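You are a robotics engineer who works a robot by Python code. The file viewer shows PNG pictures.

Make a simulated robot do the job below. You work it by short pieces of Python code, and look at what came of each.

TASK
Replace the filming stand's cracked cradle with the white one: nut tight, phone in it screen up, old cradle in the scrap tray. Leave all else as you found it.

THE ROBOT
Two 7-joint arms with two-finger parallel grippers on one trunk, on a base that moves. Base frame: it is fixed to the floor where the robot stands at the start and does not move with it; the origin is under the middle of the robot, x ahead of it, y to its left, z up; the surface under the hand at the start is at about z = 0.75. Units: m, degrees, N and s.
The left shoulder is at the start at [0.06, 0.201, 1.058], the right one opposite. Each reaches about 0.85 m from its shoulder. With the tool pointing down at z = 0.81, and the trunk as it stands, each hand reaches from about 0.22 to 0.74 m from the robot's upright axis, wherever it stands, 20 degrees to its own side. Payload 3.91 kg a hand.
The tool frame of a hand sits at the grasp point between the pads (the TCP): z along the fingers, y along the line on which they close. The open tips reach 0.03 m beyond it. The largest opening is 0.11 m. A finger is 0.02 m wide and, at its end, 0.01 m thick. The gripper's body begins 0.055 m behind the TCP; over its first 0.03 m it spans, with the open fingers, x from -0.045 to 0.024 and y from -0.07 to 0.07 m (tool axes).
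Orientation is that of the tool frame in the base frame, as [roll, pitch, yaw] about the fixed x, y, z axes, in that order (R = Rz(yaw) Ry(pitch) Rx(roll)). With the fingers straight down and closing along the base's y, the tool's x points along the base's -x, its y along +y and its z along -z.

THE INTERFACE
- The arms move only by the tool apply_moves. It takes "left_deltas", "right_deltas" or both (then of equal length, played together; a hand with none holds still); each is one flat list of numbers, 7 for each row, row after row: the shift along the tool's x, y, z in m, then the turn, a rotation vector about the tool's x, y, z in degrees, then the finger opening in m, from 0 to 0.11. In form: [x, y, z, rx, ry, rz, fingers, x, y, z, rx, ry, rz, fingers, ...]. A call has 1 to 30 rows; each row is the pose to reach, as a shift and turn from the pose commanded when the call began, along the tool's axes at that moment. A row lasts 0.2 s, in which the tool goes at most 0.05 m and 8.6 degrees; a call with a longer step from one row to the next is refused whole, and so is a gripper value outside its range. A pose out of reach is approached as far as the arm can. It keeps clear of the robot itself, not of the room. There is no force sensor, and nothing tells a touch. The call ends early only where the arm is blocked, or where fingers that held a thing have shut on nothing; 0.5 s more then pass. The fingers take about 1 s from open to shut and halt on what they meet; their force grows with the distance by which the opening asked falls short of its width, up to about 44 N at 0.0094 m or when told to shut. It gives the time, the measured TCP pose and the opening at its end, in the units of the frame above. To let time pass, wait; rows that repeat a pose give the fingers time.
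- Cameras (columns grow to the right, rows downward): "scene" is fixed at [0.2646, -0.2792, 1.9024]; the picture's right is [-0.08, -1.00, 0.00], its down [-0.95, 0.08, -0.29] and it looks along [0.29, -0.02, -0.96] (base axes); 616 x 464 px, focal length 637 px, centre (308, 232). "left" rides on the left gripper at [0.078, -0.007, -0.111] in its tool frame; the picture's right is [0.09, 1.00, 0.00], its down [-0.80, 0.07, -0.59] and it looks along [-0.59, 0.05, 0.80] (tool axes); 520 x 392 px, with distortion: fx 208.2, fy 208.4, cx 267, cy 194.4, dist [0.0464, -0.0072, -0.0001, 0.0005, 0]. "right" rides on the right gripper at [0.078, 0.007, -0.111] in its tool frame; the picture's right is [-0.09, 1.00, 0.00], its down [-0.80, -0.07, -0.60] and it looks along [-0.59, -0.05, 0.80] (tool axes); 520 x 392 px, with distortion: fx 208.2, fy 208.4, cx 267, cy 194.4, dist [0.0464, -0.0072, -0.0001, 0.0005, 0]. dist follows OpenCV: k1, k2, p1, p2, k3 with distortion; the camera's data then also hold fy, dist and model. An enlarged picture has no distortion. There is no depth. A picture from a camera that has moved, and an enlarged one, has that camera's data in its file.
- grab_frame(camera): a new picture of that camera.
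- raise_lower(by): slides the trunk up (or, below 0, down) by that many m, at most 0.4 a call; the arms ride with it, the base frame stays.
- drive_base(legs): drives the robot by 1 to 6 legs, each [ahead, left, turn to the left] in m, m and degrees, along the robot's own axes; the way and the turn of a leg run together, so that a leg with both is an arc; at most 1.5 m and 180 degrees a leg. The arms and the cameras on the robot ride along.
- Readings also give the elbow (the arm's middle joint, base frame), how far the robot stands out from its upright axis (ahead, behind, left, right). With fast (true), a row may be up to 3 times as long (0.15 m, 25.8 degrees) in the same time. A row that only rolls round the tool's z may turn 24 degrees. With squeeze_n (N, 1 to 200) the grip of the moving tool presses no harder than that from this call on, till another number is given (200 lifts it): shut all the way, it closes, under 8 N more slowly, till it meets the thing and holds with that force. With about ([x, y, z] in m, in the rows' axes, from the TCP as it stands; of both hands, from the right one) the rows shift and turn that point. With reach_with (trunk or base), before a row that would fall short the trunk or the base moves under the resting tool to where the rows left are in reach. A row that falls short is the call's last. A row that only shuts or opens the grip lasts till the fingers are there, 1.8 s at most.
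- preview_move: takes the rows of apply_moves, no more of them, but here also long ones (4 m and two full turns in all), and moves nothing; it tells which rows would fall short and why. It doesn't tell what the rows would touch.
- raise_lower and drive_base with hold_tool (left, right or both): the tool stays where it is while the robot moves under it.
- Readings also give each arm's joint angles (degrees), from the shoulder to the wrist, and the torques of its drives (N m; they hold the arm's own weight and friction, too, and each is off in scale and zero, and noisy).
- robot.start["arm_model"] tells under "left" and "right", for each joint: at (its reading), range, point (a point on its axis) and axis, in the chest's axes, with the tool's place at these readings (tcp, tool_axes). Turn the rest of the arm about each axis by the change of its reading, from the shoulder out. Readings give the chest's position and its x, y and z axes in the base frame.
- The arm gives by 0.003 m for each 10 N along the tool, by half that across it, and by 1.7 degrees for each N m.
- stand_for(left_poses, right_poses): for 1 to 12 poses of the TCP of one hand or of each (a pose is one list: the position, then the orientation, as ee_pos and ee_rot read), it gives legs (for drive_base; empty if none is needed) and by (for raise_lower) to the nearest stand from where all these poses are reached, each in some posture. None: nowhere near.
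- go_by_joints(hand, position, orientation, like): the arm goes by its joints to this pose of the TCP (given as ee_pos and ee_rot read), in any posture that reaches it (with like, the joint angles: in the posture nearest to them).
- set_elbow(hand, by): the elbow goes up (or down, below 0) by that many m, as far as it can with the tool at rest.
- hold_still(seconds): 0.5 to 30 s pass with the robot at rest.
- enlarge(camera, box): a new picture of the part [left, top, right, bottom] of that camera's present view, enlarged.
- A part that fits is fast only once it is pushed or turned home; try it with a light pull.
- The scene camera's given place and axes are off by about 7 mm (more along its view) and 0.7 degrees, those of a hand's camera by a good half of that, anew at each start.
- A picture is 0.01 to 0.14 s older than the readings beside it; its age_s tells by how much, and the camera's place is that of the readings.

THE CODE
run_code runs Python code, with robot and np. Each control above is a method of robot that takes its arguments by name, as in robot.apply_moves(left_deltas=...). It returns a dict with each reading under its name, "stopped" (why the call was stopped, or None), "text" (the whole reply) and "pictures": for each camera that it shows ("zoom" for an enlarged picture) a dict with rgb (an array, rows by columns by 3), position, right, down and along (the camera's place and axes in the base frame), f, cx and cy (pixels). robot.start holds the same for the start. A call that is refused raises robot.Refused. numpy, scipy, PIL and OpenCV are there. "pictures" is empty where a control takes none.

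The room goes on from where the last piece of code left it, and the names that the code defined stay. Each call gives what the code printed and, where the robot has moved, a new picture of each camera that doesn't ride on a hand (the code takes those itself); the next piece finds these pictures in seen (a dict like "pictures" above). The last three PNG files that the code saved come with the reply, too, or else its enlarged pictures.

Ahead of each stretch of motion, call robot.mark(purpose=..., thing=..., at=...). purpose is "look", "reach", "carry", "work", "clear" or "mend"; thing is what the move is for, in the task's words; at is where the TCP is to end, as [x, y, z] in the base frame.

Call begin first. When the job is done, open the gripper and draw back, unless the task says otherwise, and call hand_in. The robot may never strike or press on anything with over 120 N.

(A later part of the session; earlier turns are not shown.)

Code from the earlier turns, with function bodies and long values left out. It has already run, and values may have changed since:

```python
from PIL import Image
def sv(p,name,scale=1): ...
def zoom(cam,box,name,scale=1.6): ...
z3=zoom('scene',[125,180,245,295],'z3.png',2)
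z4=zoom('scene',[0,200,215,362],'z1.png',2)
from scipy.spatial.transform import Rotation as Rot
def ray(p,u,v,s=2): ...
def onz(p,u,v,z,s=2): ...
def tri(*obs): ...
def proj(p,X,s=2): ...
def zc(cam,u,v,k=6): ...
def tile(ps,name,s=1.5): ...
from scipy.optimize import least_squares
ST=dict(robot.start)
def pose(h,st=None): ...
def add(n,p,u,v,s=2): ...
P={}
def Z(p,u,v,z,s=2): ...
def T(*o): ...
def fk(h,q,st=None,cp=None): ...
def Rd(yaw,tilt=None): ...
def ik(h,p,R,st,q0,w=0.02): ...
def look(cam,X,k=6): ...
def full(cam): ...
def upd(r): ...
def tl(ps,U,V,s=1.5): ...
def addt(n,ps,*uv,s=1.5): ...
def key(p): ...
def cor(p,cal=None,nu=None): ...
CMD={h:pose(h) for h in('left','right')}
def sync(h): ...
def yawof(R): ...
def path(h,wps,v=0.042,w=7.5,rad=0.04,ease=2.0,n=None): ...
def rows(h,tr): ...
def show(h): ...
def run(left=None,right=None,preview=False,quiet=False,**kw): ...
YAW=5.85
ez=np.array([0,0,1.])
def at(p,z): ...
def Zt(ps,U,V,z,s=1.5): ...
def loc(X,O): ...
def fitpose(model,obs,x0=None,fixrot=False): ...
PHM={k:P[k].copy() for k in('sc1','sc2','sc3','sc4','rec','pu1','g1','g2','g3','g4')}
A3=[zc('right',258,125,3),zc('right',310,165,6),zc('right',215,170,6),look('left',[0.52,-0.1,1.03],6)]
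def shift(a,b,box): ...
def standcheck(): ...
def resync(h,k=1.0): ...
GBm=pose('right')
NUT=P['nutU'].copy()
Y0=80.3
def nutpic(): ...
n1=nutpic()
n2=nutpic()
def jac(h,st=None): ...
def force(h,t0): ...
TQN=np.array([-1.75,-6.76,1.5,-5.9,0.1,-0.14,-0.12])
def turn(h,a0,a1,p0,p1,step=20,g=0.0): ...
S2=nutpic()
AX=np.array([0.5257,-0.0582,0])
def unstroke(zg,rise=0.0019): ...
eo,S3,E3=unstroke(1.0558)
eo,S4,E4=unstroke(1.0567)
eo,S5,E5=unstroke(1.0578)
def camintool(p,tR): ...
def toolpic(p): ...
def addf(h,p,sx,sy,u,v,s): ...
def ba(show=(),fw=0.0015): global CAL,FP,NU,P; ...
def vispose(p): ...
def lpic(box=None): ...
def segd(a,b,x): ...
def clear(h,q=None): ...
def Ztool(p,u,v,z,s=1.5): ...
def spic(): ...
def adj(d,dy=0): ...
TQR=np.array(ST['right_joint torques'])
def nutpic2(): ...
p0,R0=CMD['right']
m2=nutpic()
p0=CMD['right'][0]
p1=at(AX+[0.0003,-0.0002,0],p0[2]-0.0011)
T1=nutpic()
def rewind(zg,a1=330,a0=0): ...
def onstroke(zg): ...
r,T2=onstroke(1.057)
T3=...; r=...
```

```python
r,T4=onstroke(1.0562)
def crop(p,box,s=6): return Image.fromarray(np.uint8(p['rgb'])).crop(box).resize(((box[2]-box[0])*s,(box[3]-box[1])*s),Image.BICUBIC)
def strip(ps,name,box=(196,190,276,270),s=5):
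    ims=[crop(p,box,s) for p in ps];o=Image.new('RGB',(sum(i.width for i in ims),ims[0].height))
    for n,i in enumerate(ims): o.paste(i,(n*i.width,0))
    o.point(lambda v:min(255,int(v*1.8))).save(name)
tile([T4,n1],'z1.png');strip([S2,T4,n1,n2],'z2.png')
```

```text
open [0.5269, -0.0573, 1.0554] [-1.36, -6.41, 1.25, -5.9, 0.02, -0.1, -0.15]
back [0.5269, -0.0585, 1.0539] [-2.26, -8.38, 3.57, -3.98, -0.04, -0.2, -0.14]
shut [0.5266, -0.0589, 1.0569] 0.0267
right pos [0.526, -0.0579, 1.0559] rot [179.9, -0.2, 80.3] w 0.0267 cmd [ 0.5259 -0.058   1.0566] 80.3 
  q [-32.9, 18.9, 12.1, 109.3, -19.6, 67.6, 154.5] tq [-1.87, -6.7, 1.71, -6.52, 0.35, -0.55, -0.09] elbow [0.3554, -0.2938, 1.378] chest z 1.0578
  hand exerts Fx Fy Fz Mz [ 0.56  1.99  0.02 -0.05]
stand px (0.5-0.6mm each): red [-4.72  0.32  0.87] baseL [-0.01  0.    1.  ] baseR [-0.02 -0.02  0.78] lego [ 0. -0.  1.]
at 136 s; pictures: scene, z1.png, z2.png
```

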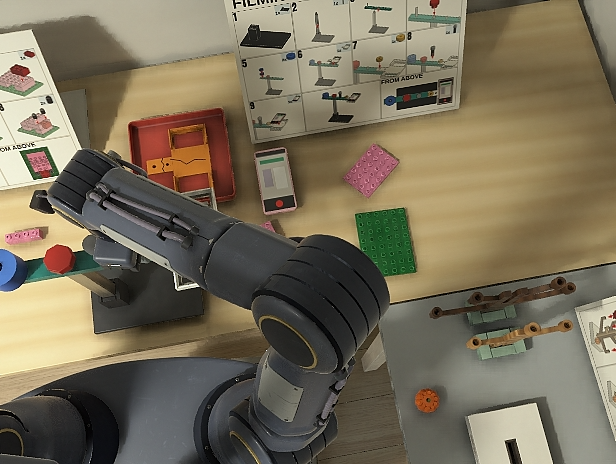

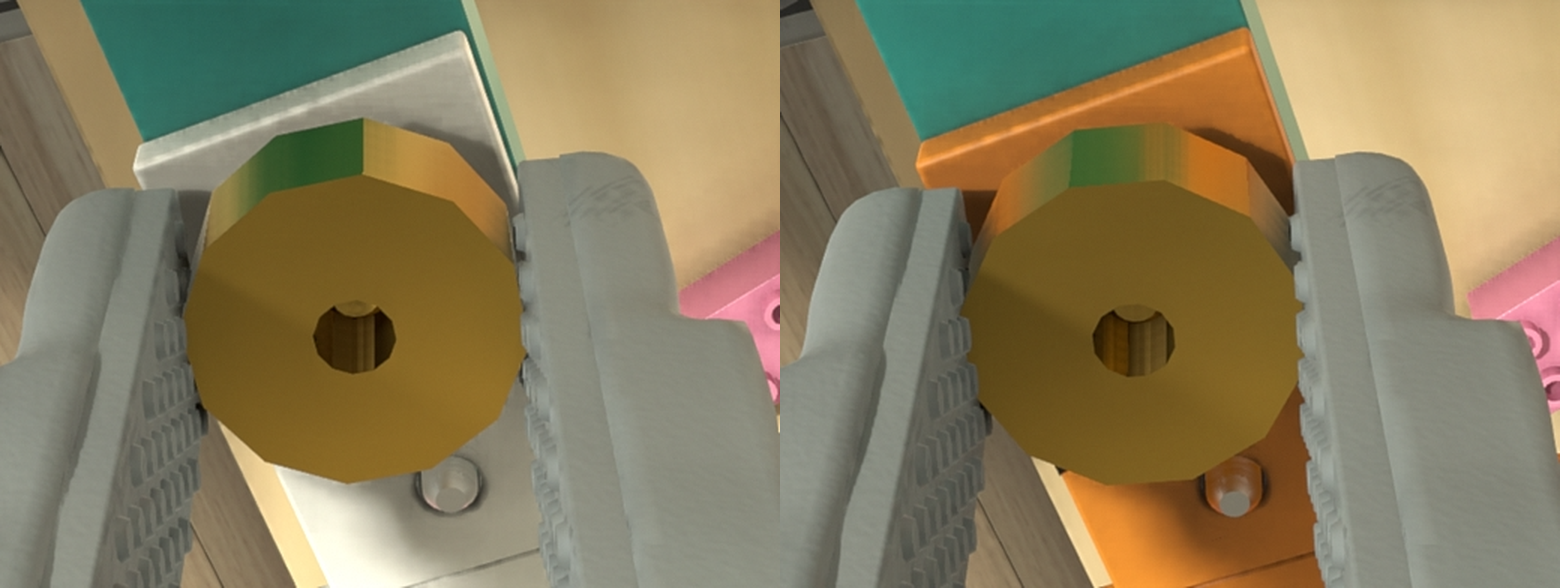

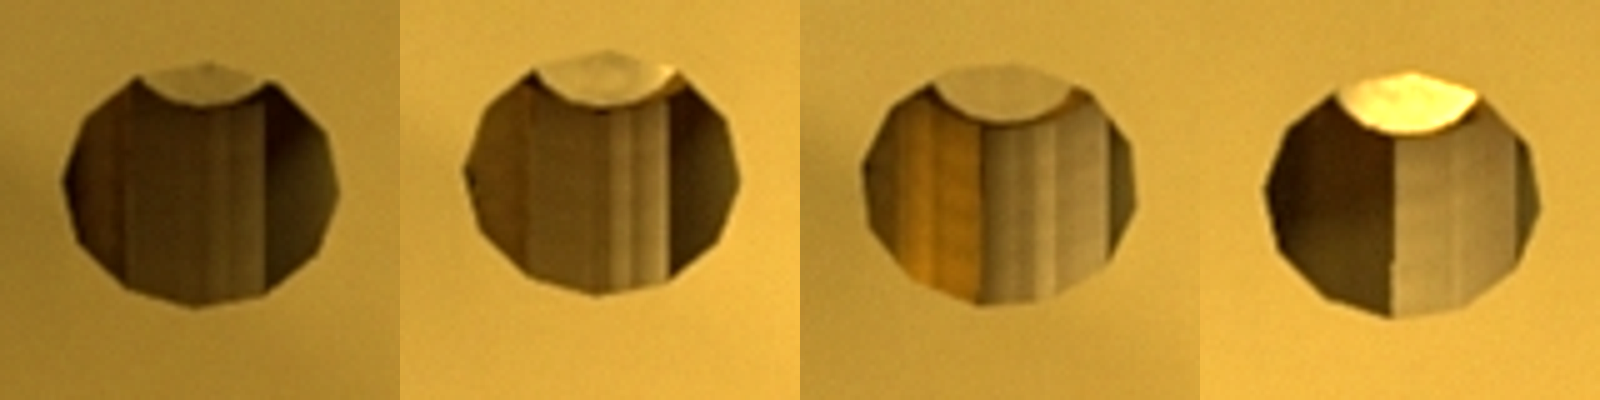

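```python
eo,s=rewind(1.0558,a1=240);p1=CMD['right'][0]
p2=at(AX+[0.0002,0,0],p1[2]-0.0004)
r=run(right=turn('right',Y0+240,Y0+140,p1,p2,step=22),quiet=True);a=140;pics=[s]
def st_line(a):
    b=robot.enlarge(camera='scene',box=[0,200,215,362])['pictures']['zoom']
    sr=shift(z4,b,(125,122,225,215));sb=shift(z4,b,(258,350,310,395))
    print(a,'yaw err',round((ST['right_ee_rot'][2]-Y0-a+180)%360-180,1),'tq7',ST['right_joint torques'][6],'w',ST['right_gripper_width'],'red',sr,'base',sb);return sr,sb
sr,sb=st_line(a);pics.append(nutpic())
while a>60 and abs(ST['right_joint torques'][6]+0.12)<0.15 and abs(sb[:2]).max()<0.7 and abs(sr[1])<3.5 and not r['stopped']:
    a-=10;r=run(right=[(p2,Rd(Y0+a),0.0)],quiet=True);sr,sb=st_line(a);pics.append(nutpic())
    print('   nut in hand',shift(pics[1],pics[-1],(180,300,290,335)))
tile([pics[0],pics[1],pics[-2],pics[-1]],'z1.png');strip([T4,pics[1],pics[-1],n1],'z2.png')
```

```text
open [0.5262, -0.058, 1.0558] [-1.24, -6.2, 1.24, -5.88, 0.04, -0.13, -0.15]
back [0.527, -0.0591, 1.0546] [-2.18, -7.44, 2.44, -4.99, 0.01, -0.23, -0.14]
shut [0.5267, -0.0583, 1.057] 0.0252
140 yaw err -0.2 tq7 -0.11 w 0.0252 red [-2.44 -1.34  0.84] base [-0.01  0.    1.  ]
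130 yaw err 0.1 tq7 -0.09 w 0.0252 red [-2.34 -1.7   0.87] base [-0.01  0.    1.  ]
   nut in hand [-0.74  0.16  0.87]
120 yaw err 0.2 tq7 -0.11 w 0.0252 red [-2.27 -1.14  0.91] base [-0.01  0.    1.  ]
   nut in hand [0.15 0.25 0.93]
110 yaw err 0.3 tq7 -0.01 w 0.0252 red [-2.05 -1.7   0.88] base [-0.01  0.    1.  ]
   nut in hand [-0.23  0.26  0.81]
100 yaw err 0.5 tq7 0.11 w 0.0252 red [-2.33 -1.64  0.85] base [-0.01  0.    1.  ]
   nut in hand [0.23 0.28 0.9 ]
at 145 s; pictures: scene, z1.png, z2.png
```

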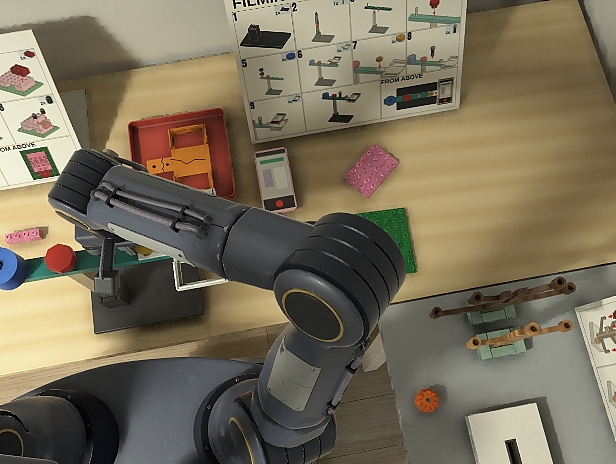

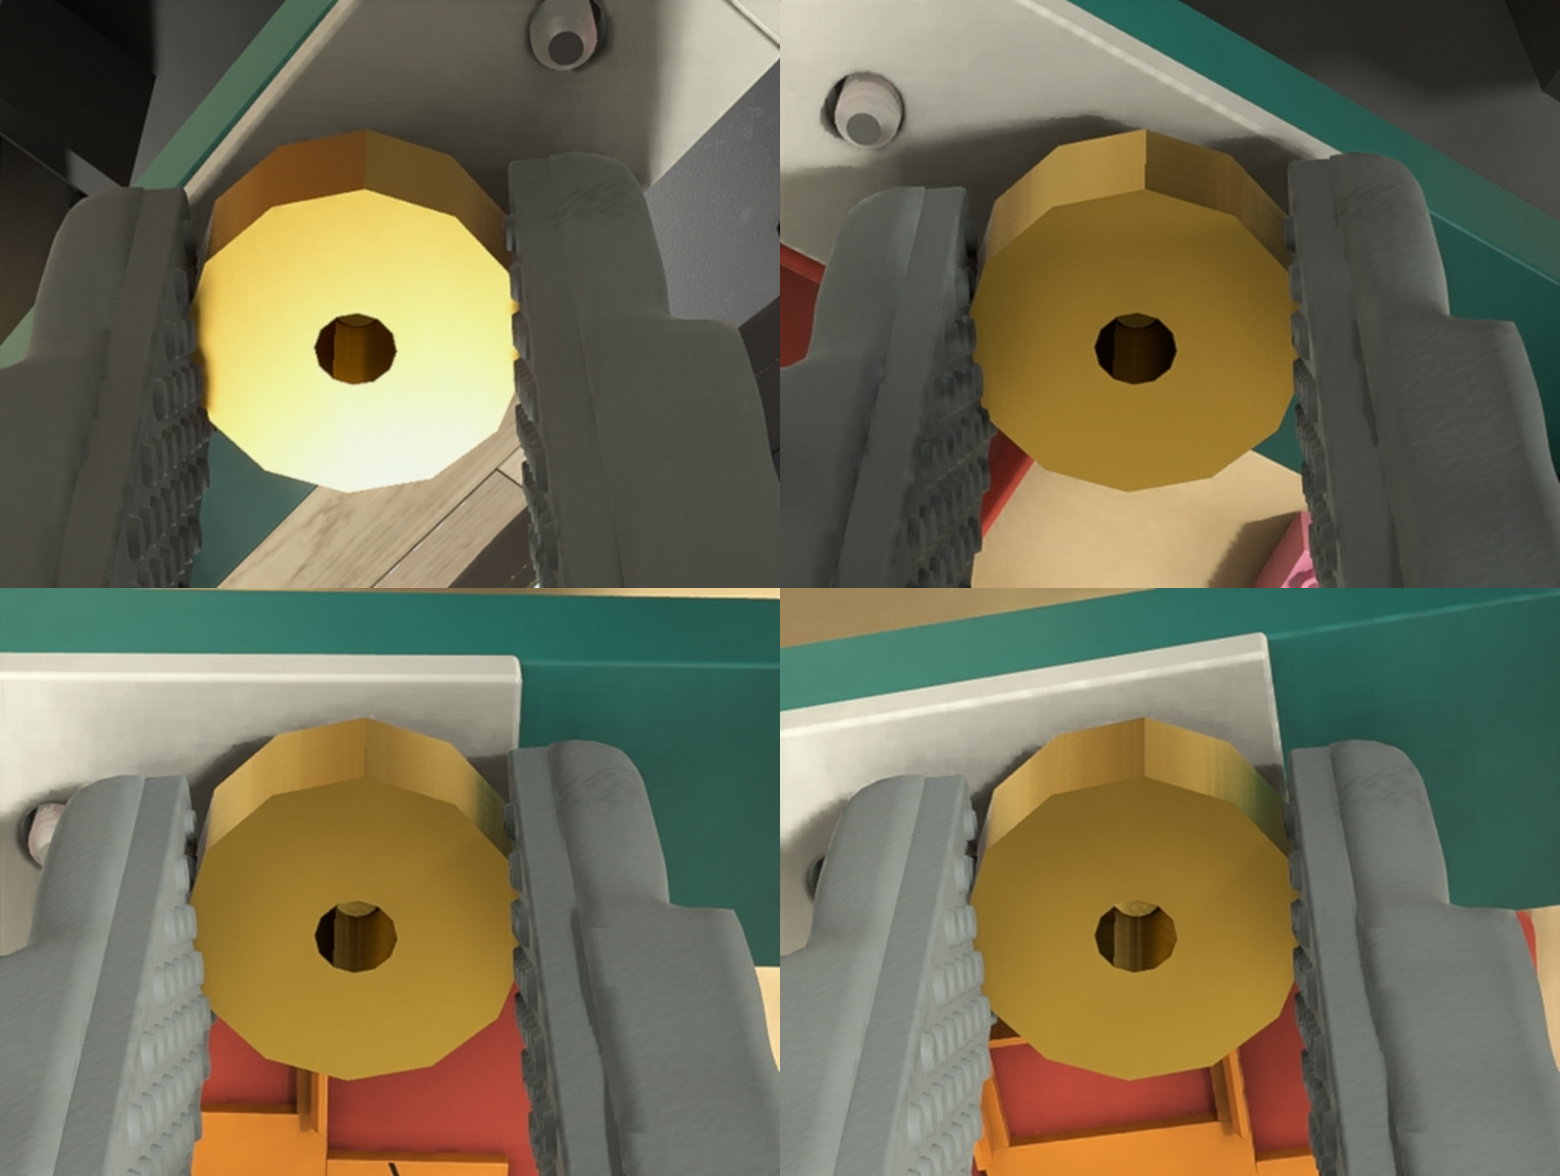

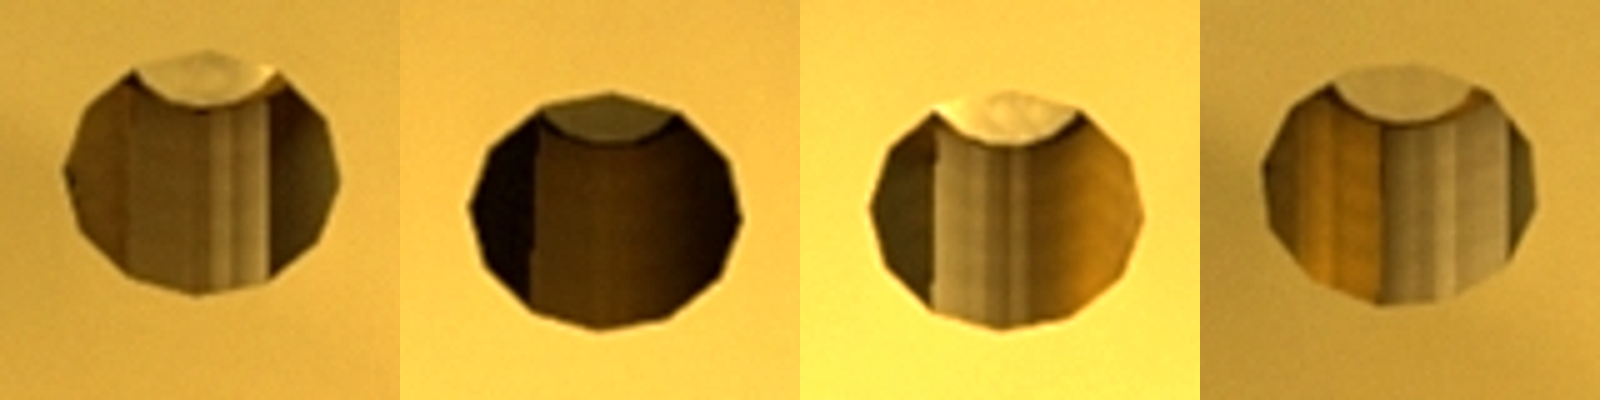

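```python
while a>40 and abs(ST['right_joint torques'][6]+0.12)<0.5 and abs(sb[:2]).max()<0.7 and abs(sr[1])<5 and not r['stopped']:
    a-=8;r=run(right=[(p2,Rd(Y0+a),0.0)],quiet=True);sr,sb=st_line(a);pics.append(nutpic())
    sl=shift(pics[-2],pics[-1],(170,80,320,140));print('   nut in hand',sl)
    if abs(sl[0])>5: break
tile(pics[-4:],'z1.png');show('right')
```

```text
92 yaw err 0.8 tq7 0.15 w 0.0252 red [-2.04 -1.25  0.89] base [-0.01  0.    1.  ]
   nut in hand [-0.85 -0.74  0.78]
84 yaw err 1.2 tq7 0.26 w 0.0253 red [-2.12 -1.37  0.85] base [-0.01  0.01  1.  ]
   nut in hand [-1.88 -1.31  0.71]
76 yaw err 1.1 tq7 0.41 w 0.0254 red [-2.25 -0.98  0.83] base [-0.01  0.    1.  ]
   nut in hand [-1.88 -2.28  0.62]
right pos [0.5253, -0.0582, 1.0546] rot [-179.8, -0.1, 157.4] w 0.0254 cmd [ 0.5259 -0.0582  1.0561] 156.3 
  q [-22.3, 20.4, 25.0, 109.1, -23.5, 69.6, 81.2] tq [-1.27, -6.86, 1.15, -7.83, 0.17, -0.9, 0.41] elbow [0.3704, -0.3091, 1.3694] chest z 1.0575
at 146 s; pictures: scene, z1.png
```

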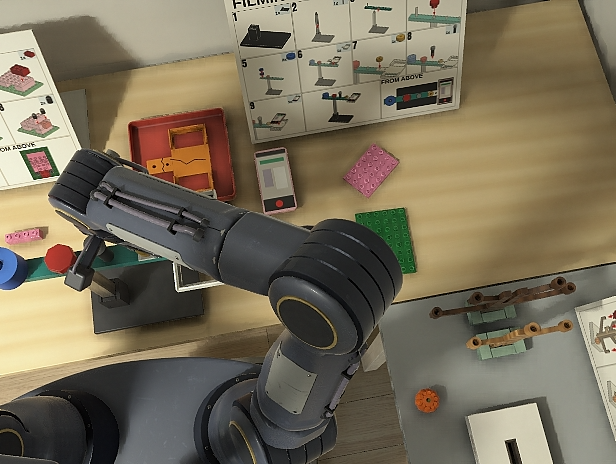

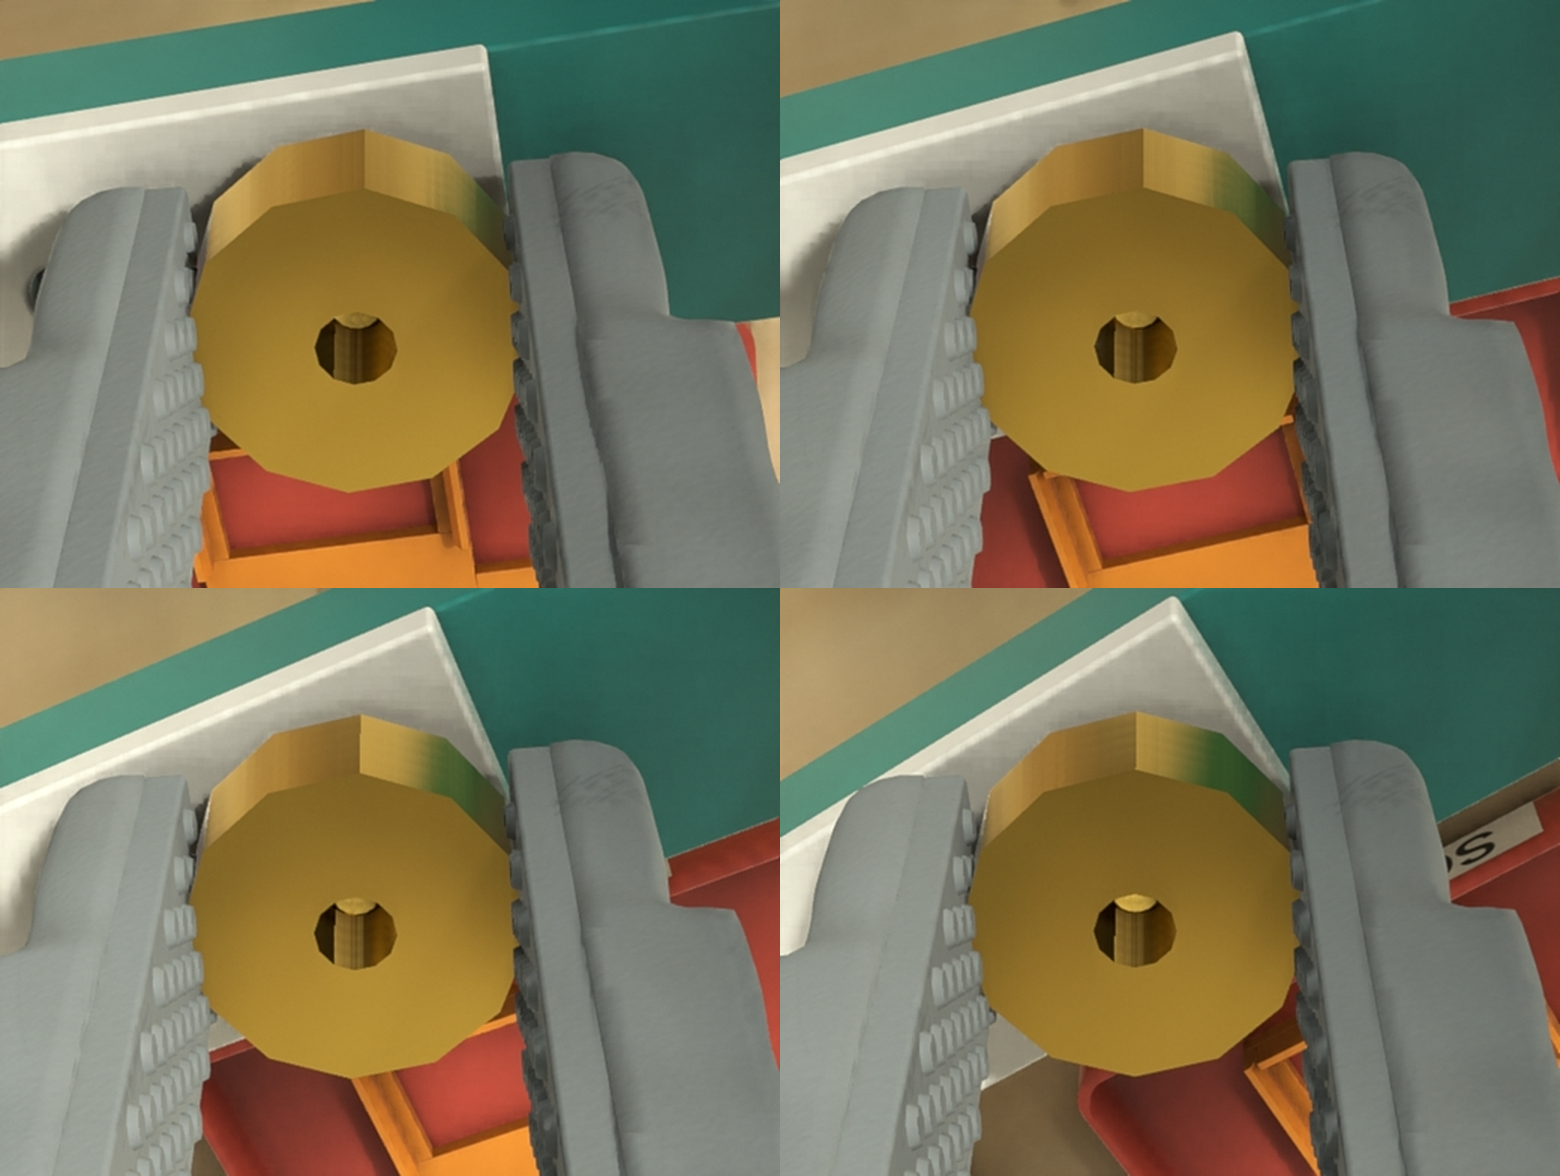

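```python
p2=p2-0.0005*ez
a-=9;r=run(right=[(p2,Rd(Y0+a),0.0)]);sr,sb=st_line(a);pics.append(nutpic())
print('   nut in hand',shift(pics[-2],pics[-1],(170,80,320,140)))
tile(pics[-2:],'z1.png')
```

```text
right pos [0.5263, -0.0607, 1.0553] rot [-179.8, 0.4, 148.1] w 0.026 cmd [ 0.5259 -0.0582  1.0556] 147.3 
  q [-23.8, 20.1, 23.2, 109.2, -23.3, 69.3, 90.1] tq [-1.36, -6.74, 1.57, -6.43, 0.63, -1.6, 0.32] elbow [0.3719, -0.3064, 1.3713] chest z 1.0575
67 yaw err 0.8 tq7 0.32 w 0.026 red [-2.16 -0.79  0.62] base [-0.01  0.    1.  ]
   nut in hand [-1.29 -7.63  0.43]
at 147 s; pictures: scene, z1.png
```

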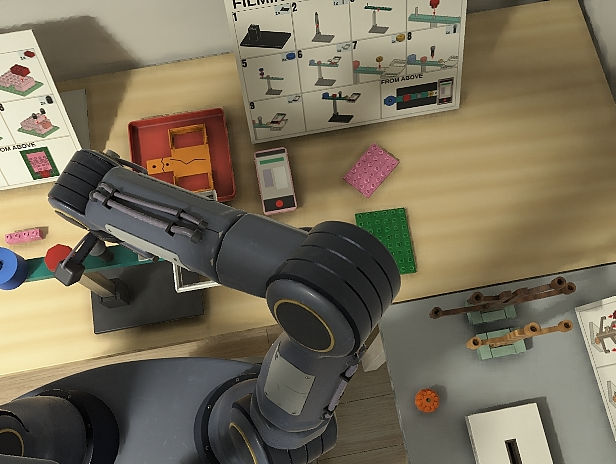

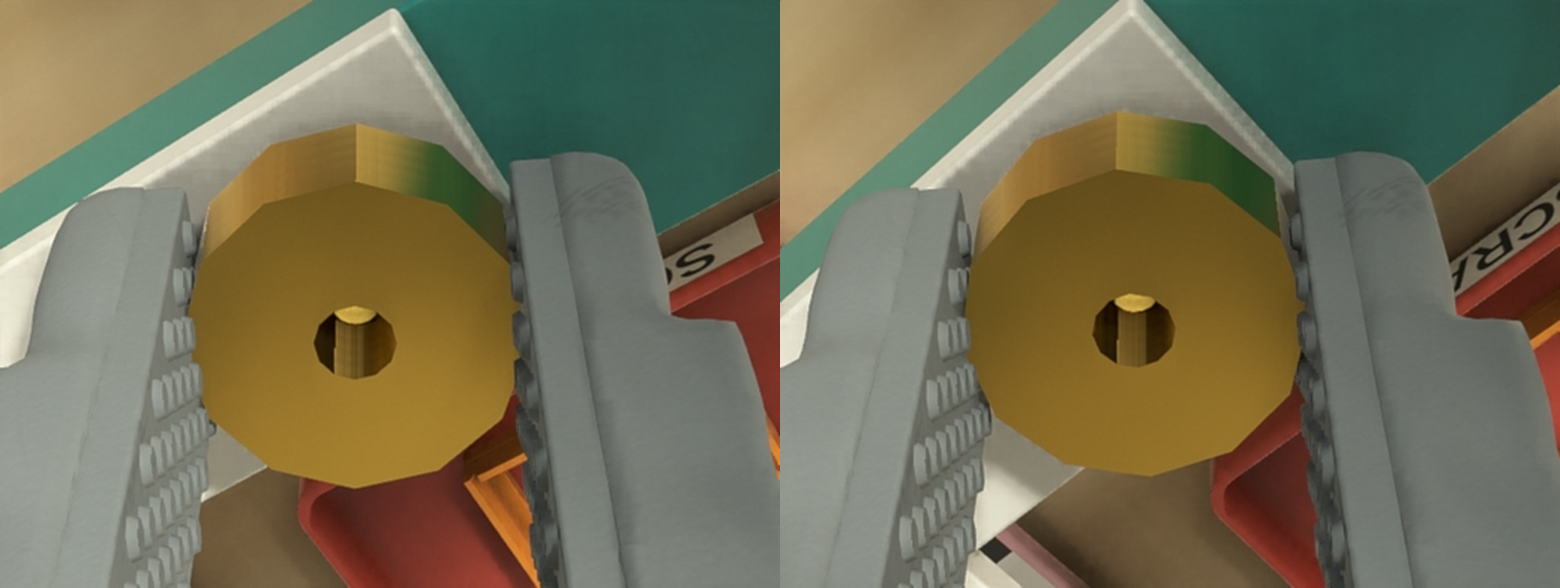

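```python
p0,R0=CMD['right']
robot.mark(purpose='clear',thing='nut',at=at(p0,1.11).tolist())
r=run(right=[(p0,R0,0.042)]);NT=nutpic();standcheck()
GB2=at(GBm[0],0.7928)
tr=path('right',[(at(p0,1.085),None,None),(at(p0,1.115)+[0.02,-0.02,0],Rd(152),0.05),(at(GB2,1.10),Rd(180+YAW-3),0.082),(at(GB2,0.825),Rd(180+YAW),None)],rad=[0.012,0.02,0.09],v=0.042,ease=2.5)
run(right=tr,preview=True)
robot.mark(purpose='reach',thing='phone',at=GB2.tolist())
r=run(right=tr);standcheck()
A10=[zc('right',258,125,3),zc('right',258,170,4),look('left',[0.53,-0.11,1.03],3)];tile(A10,'z1.png');s6=spic();sv(s6,'z2.png',2)
s7=zoom('scene',[125,180,245,295],'z3.png',2);s7['cam']='scene'
```

```text
right pos [0.5266, -0.0591, 1.0544] rot [179.8, 0.1, 147.3] w 0.042 cmd [ 0.5259 -0.0582  1.0556] 147.3 
  q [-23.7, 20.0, 23.1, 109.3, -23.0, 68.9, 90.6] tq [-1.28, -6.96, 1.45, -5.64, 0.05, -0.25, -0.16] elbow [0.3719, -0.3064, 1.3713] chest z 1.0575
stand px (0.5-0.6mm each): red [-2.    0.22  0.53] baseL [-0.02  0.01  1.  ] baseR [-0.02 -0.01  0.78] lego [ 0. -0.  1.]
15 every row is in reach
right pos [0.7008, -0.2439, 0.8224] rot [179.9, 0.2, -174.0] w 0.0799 cmd [ 0.7014 -0.2442  0.825 ] -174.2 
  q [9.3, 48.6, 10.7, 96.0, -42.9, 43.4, 25.4] tq [-3.4, -11.74, 2.22, -3.4, 0.12, 0.03, -0.15] elbow [0.5111, -0.357, 1.2509] chest z 1.0573
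stand px (0.5-0.6mm each): red [-1.92  0.32  0.87] baseL [-0.02  0.01  1.  ] baseR [-0.01 -0.    0.77] lego [ 0. -0.  1.]
at 152 s; pictures: scene, z1.png, z2.png, z3.png
```

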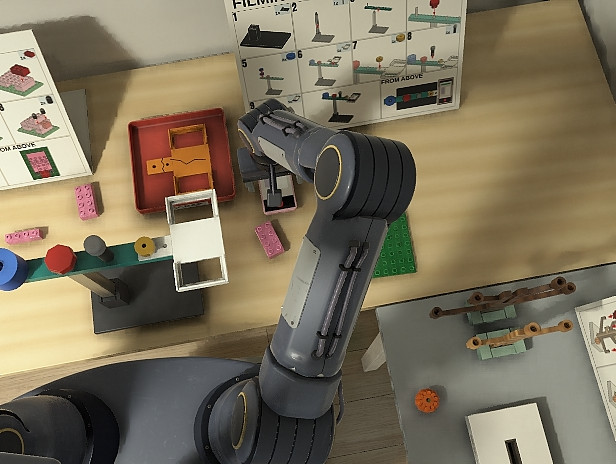

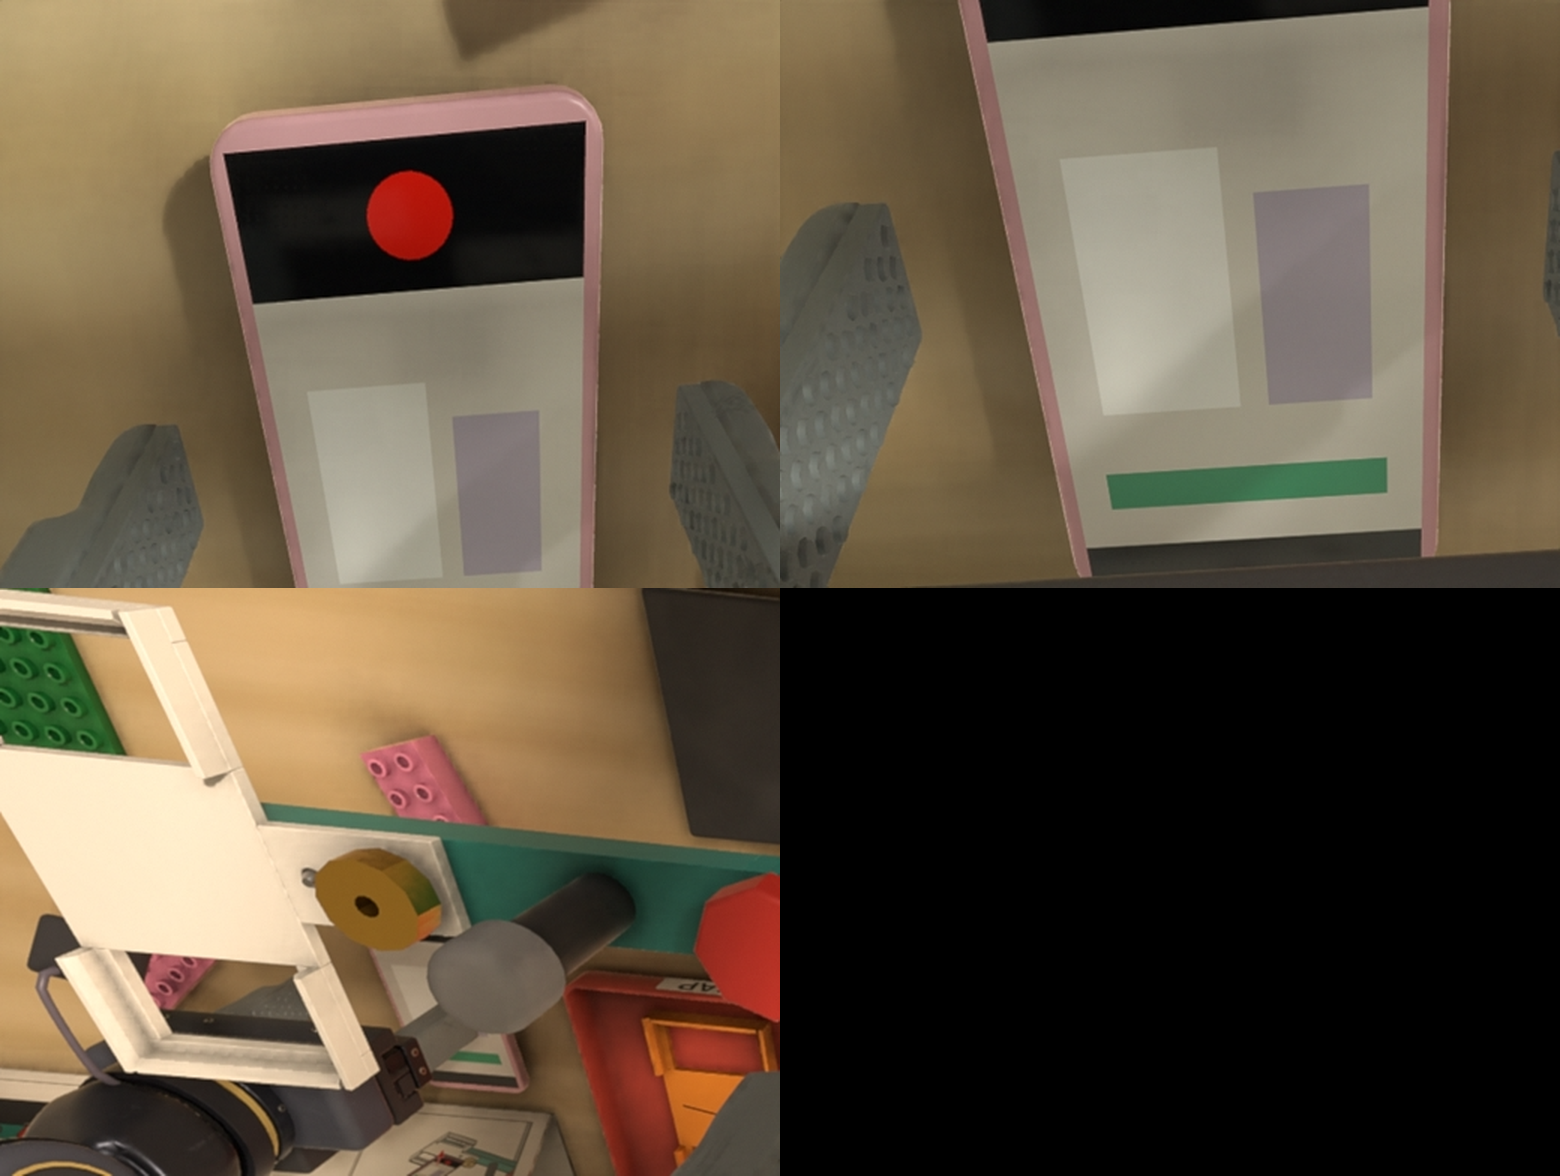

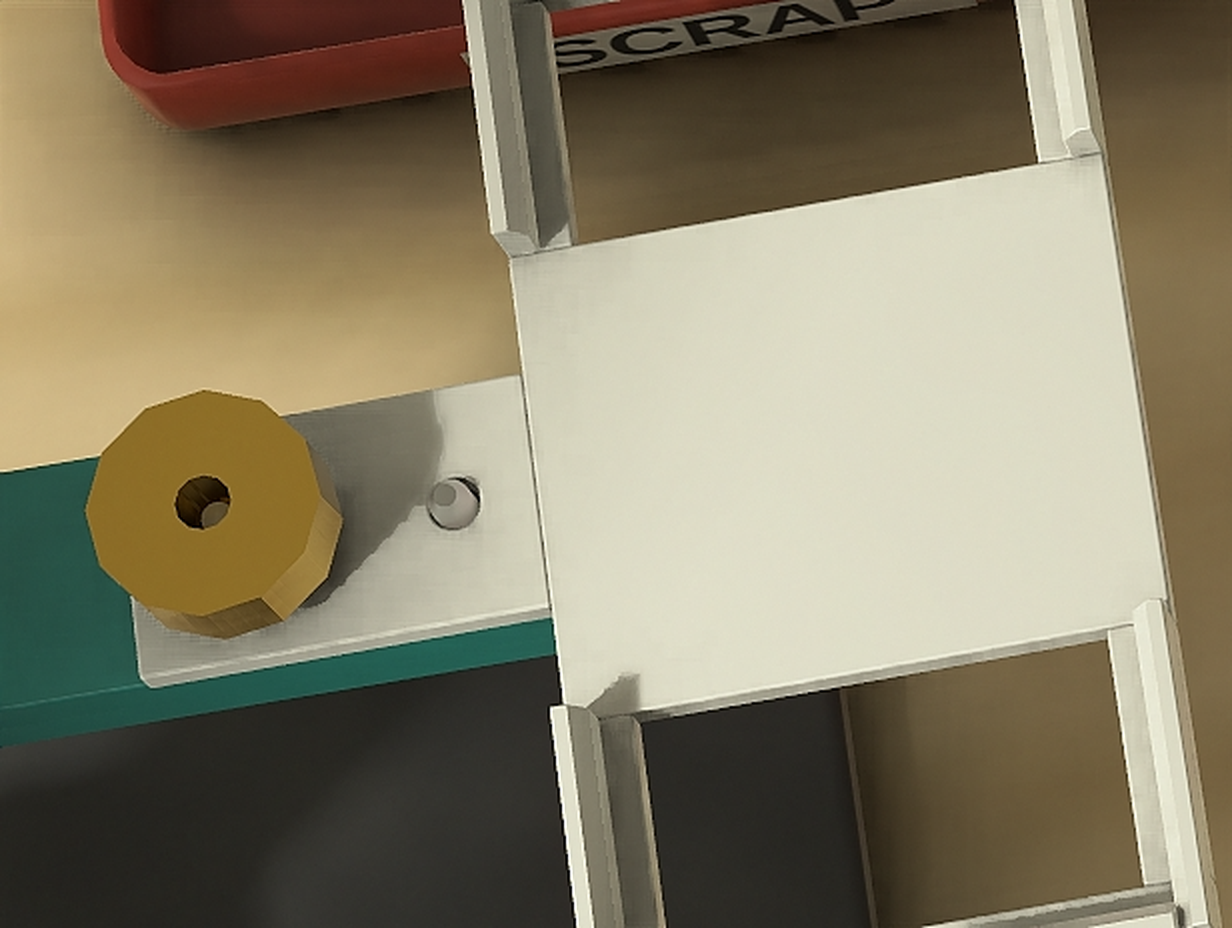

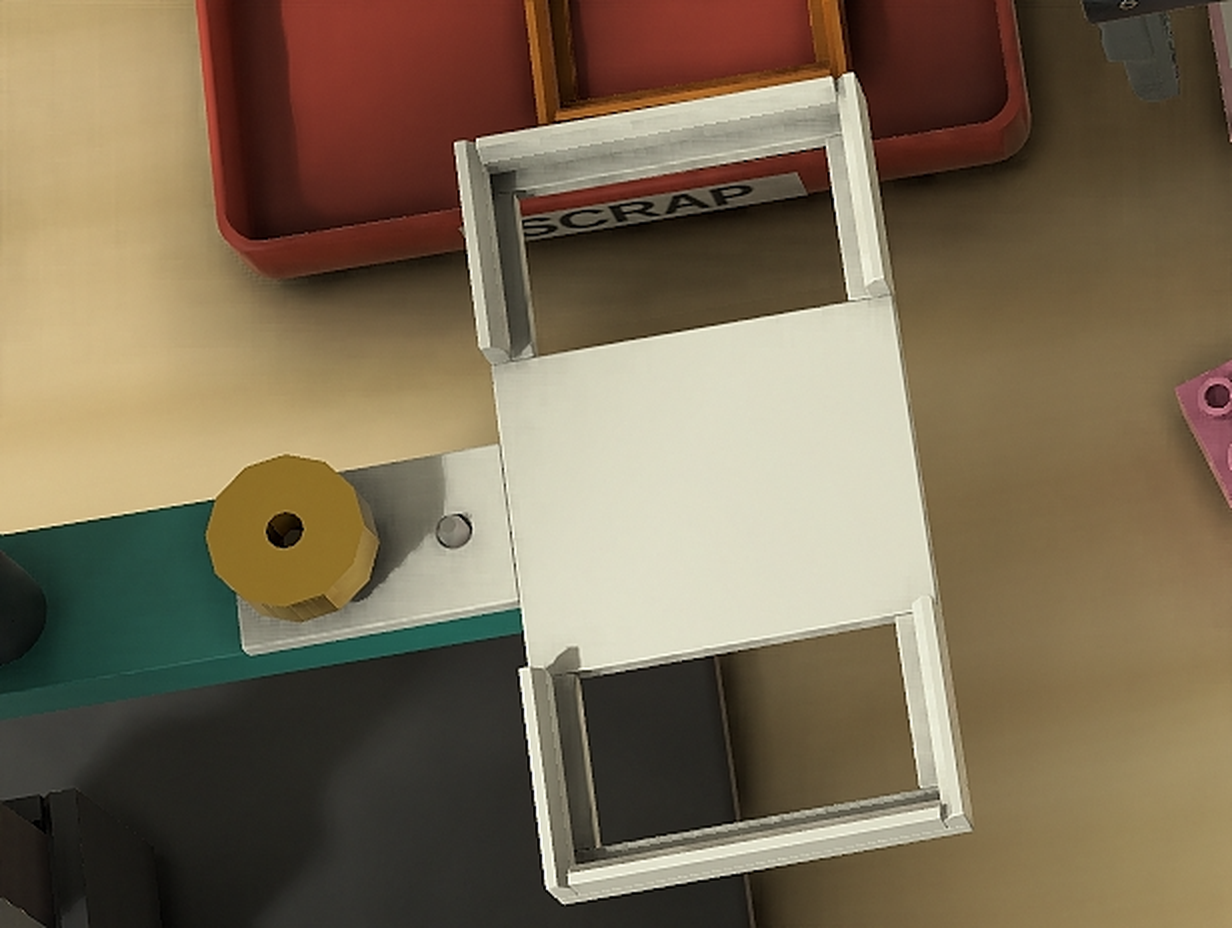

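```python
PH0=np.mean([P[k] for k in('sc1','sc2','sc3','sc4')],axis=0)
d=P['sc1']-P['sc4']+P['sc2']-P['sc3'];py=np.degrees(np.arctan2(d[1],d[0]))
PM={k:(Rd(180+py).T@(P[k]-PH0))*[1,1,0] for k in PHM}
def phone_in_tool(obs,z0):
    def f(x):
        R=Rot.from_rotvec(x[3:]).as_matrix()
        return np.concatenate([(proj(cor(toolpic(o[0]),None,{}),x[:3]+R@PM[n],o[3])-o[1:3])/o[3]/o[0]['f']/0.001 for n,o in obs]+[x[3:5]/0.005])
    o=least_squares(f,[-.016,0,z0,0,0,0],x_scale=.001);print('phone centre',o.x[:3],'rot',np.degrees(o.x[3:]),round(o.cost,1));return o.x
phone_in_tool([('sc3',tl(A3,184,193)),('sc4',tl(A3,618,153)),('rec',tl(A3,407,263)),('pu1',tl(A3,1042,321))],.024)
x=phone_in_tool([('sc3',tl(A10,223,154)),('sc4',tl(A10,587,121)),('rec',tl(A10,410,215)),('pu1',tl(A10,1368,184)),('g3',tl(A10,1106,475)),('g2',tl(A10,1113,510)),('g4',tl(A10,1387,457)),('g1',tl(A10,1387,492))],.055)
cs=np.array([Z(s6,u,v,1.0205) for u,v in((510,258),(1102,154),(567,707),(1168,603))]);print(cs,cs.mean(0))
cs2=np.array([Z(s7,u,v,1.030) for u,v in((454,143),(853,73),(963,817),(547,888))]);print(cs2,cs2.mean(0))
d=cs2[0]-cs2[3]+cs2[1]-cs2[2];CY=np.degrees(np.arctan2(d[1],d[0]));d=cs2[0]-cs2[1]+cs2[3]-cs2[2];print(CY,np.degrees(np.arctan2(d[1],d[0]))-90)
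o=np.array([Z(z3,u,v,1.029) for u,v in [(456,133),(856,65),(966,806),(549,877)]]);d=o[0]-o[3]+o[1]-o[2];print('old',o.mean(0),np.degrees(np.arctan2(d[1],d[0])),PH0,py)
```

```text
phone centre [-0.0147 -0.      0.0229] rot [ 0.0679  0.0993 -0.0163] 1.3
phone centre [-0.0156 -0.0006  0.0526] rot [0.0867 0.1688 0.1502] 3.2
[[ 0.5575 -0.0928  1.0205]
 [ 0.565  -0.1654  1.0205]
 [ 0.5004 -0.0988  1.0205]
 [ 0.5075 -0.1712  1.0205]] [ 0.5326 -0.132   1.0205]
[[ 0.5972 -0.0885  1.03  ]
 [ 0.6049 -0.1612  1.03  ]
 [ 0.4651 -0.1755  1.03  ]
 [ 0.4582 -0.1029  1.03  ]] [ 0.5314 -0.132   1.03  ]
5.873504399089843 5.722061646004008
old [ 0.5335 -0.1324  1.029 ] 5.881797137348616 [ 0.5339 -0.1322  1.0273] 5.861274119107161
at 152 s; pictures: none, as the robot has not moved
```

```python
resync('right',0.7);p0,R0=CMD['right']
p1=p0+R0@[-0.0008,-0.0006,0.0292]
robot.mark(purpose='reach',thing='phone',at=p1.tolist())
tr=path('right',[(p1,None,0.076)],v=0.014)+[(p1,R0,0.0)]
r=run(right=tr,squeeze_n=30)
A11=[zc('right',258,125,3),zc('right',310,165,6)];tile(A11,'z1.png');print(shift(A3[0],A11[0],(200,120,350,230)))
```

```text
right pos [0.7044, -0.2439, 0.795] rot [179.8, 0.0, -174.0] w 0.0632 cmd [ 0.7018 -0.2445  0.794 ] -174.2 
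  q [9.4, 52.5, 9.1, 94.4, -44.1, 40.9, 25.9] tq [-3.48, -11.75, 2.05, -2.09, 0.15, -0.14, -0.12] elbow [0.5293, -0.3527, 1.2364] chest z 1.0574
[ -0.88 -12.     0.91]
at 155 s; pictures: scene, z1.png
```

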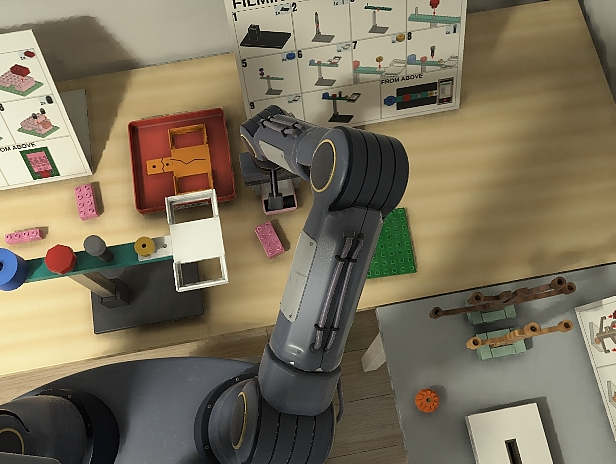

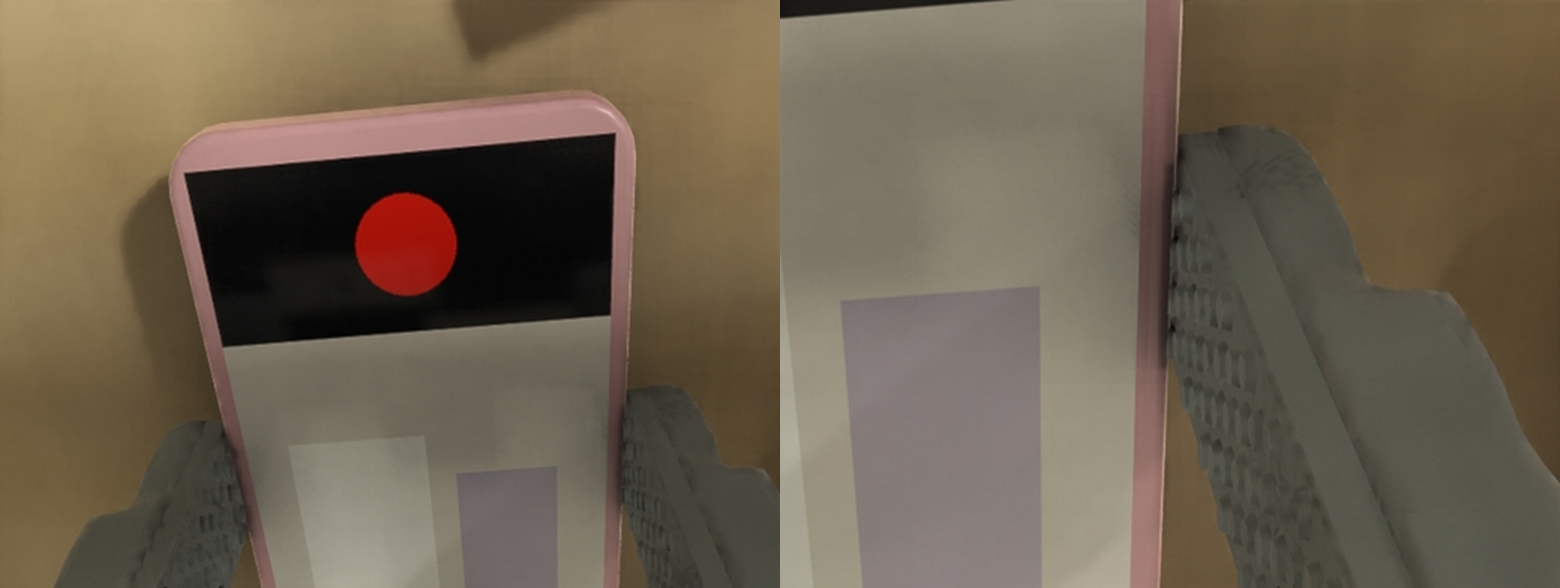

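```python
xp=phone_in_tool([('sc3',tl(A11,184,173)),('sc4',tl(A11,616,133)),('rec',tl(A11,406,244)),('pu1',tl(A11,1039,286))],.024)
```

```text
phone centre [-0.0127 -0.      0.0251] rot [0.0703 0.1185 0.0092] 1.0
at 155 s; pictures: none, as the robot has not moved
```

```python
p0,R0=CMD['right'];CC2=np.array([0.532,-0.132,1.0205]);RP=Rd(185.8)
GP=at(CC2-RP@xp[:3],1.0205+0.0087+xp[2]);print(GP)
robot.mark(purpose='carry',thing='phone',at=GP.tolist())
r=run(right=[(p0+0.004*ez,R0,0),(p0+0.012*ez,R0,0)],quiet=True)
sl=shift(A11[0],zc('right',258,125,3),(200,110,350,220));print(sl,ST['right_gripper_width'])
if np.abs(sl[:2]).max()<0.8:
    resync('right',0.6);p0=CMD['right'][0]
    tr=path('right',[(at(p0,1.10),None,None),(at(GP,1.10),RP,None),(at(GP,1.073),None,None)],rad=[0.08,0.018],v=0.036,ease=3)
    run(right=tr,preview=True)
    r=run(right=tr);TQR=np.array(ST['right_joint torques'])
    A12=[zc('right',258,125,3),zc('right',335,160,5),look('left',[0.53,-0.11,1.035],3),look('left',[0.58,-0.11,1.035],6)];tile(A12,'z1.png');print(shift(A11[0],A12[0],(200,110,350,220)))
    s8=zoom('scene',[125,180,245,295],'z3.png',2);s8['cam']='scene'
```

```text
[ 0.5194 -0.1333  1.0543]
[ 0.02 -0.01  1.  ] 0.0632
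17 every row is in reach
right pos [0.5186, -0.1343, 1.0713] rot [179.7, -0.1, -174.1] w 0.0632 cmd [ 0.5194 -0.1333  1.073 ] -174.2 
  q [-9.4, 8.3, 27.7, 114.3, -20.5, 72.1, 39.9] tq [-0.94, -5.75, 1.28, -6.56, 0.12, -0.09, -0.16] elbow [0.3148, -0.3489, 1.3753] chest z 1.057
[0.03 0.05 0.99]
at 159 s; pictures: scene, z1.png, z3.png
```

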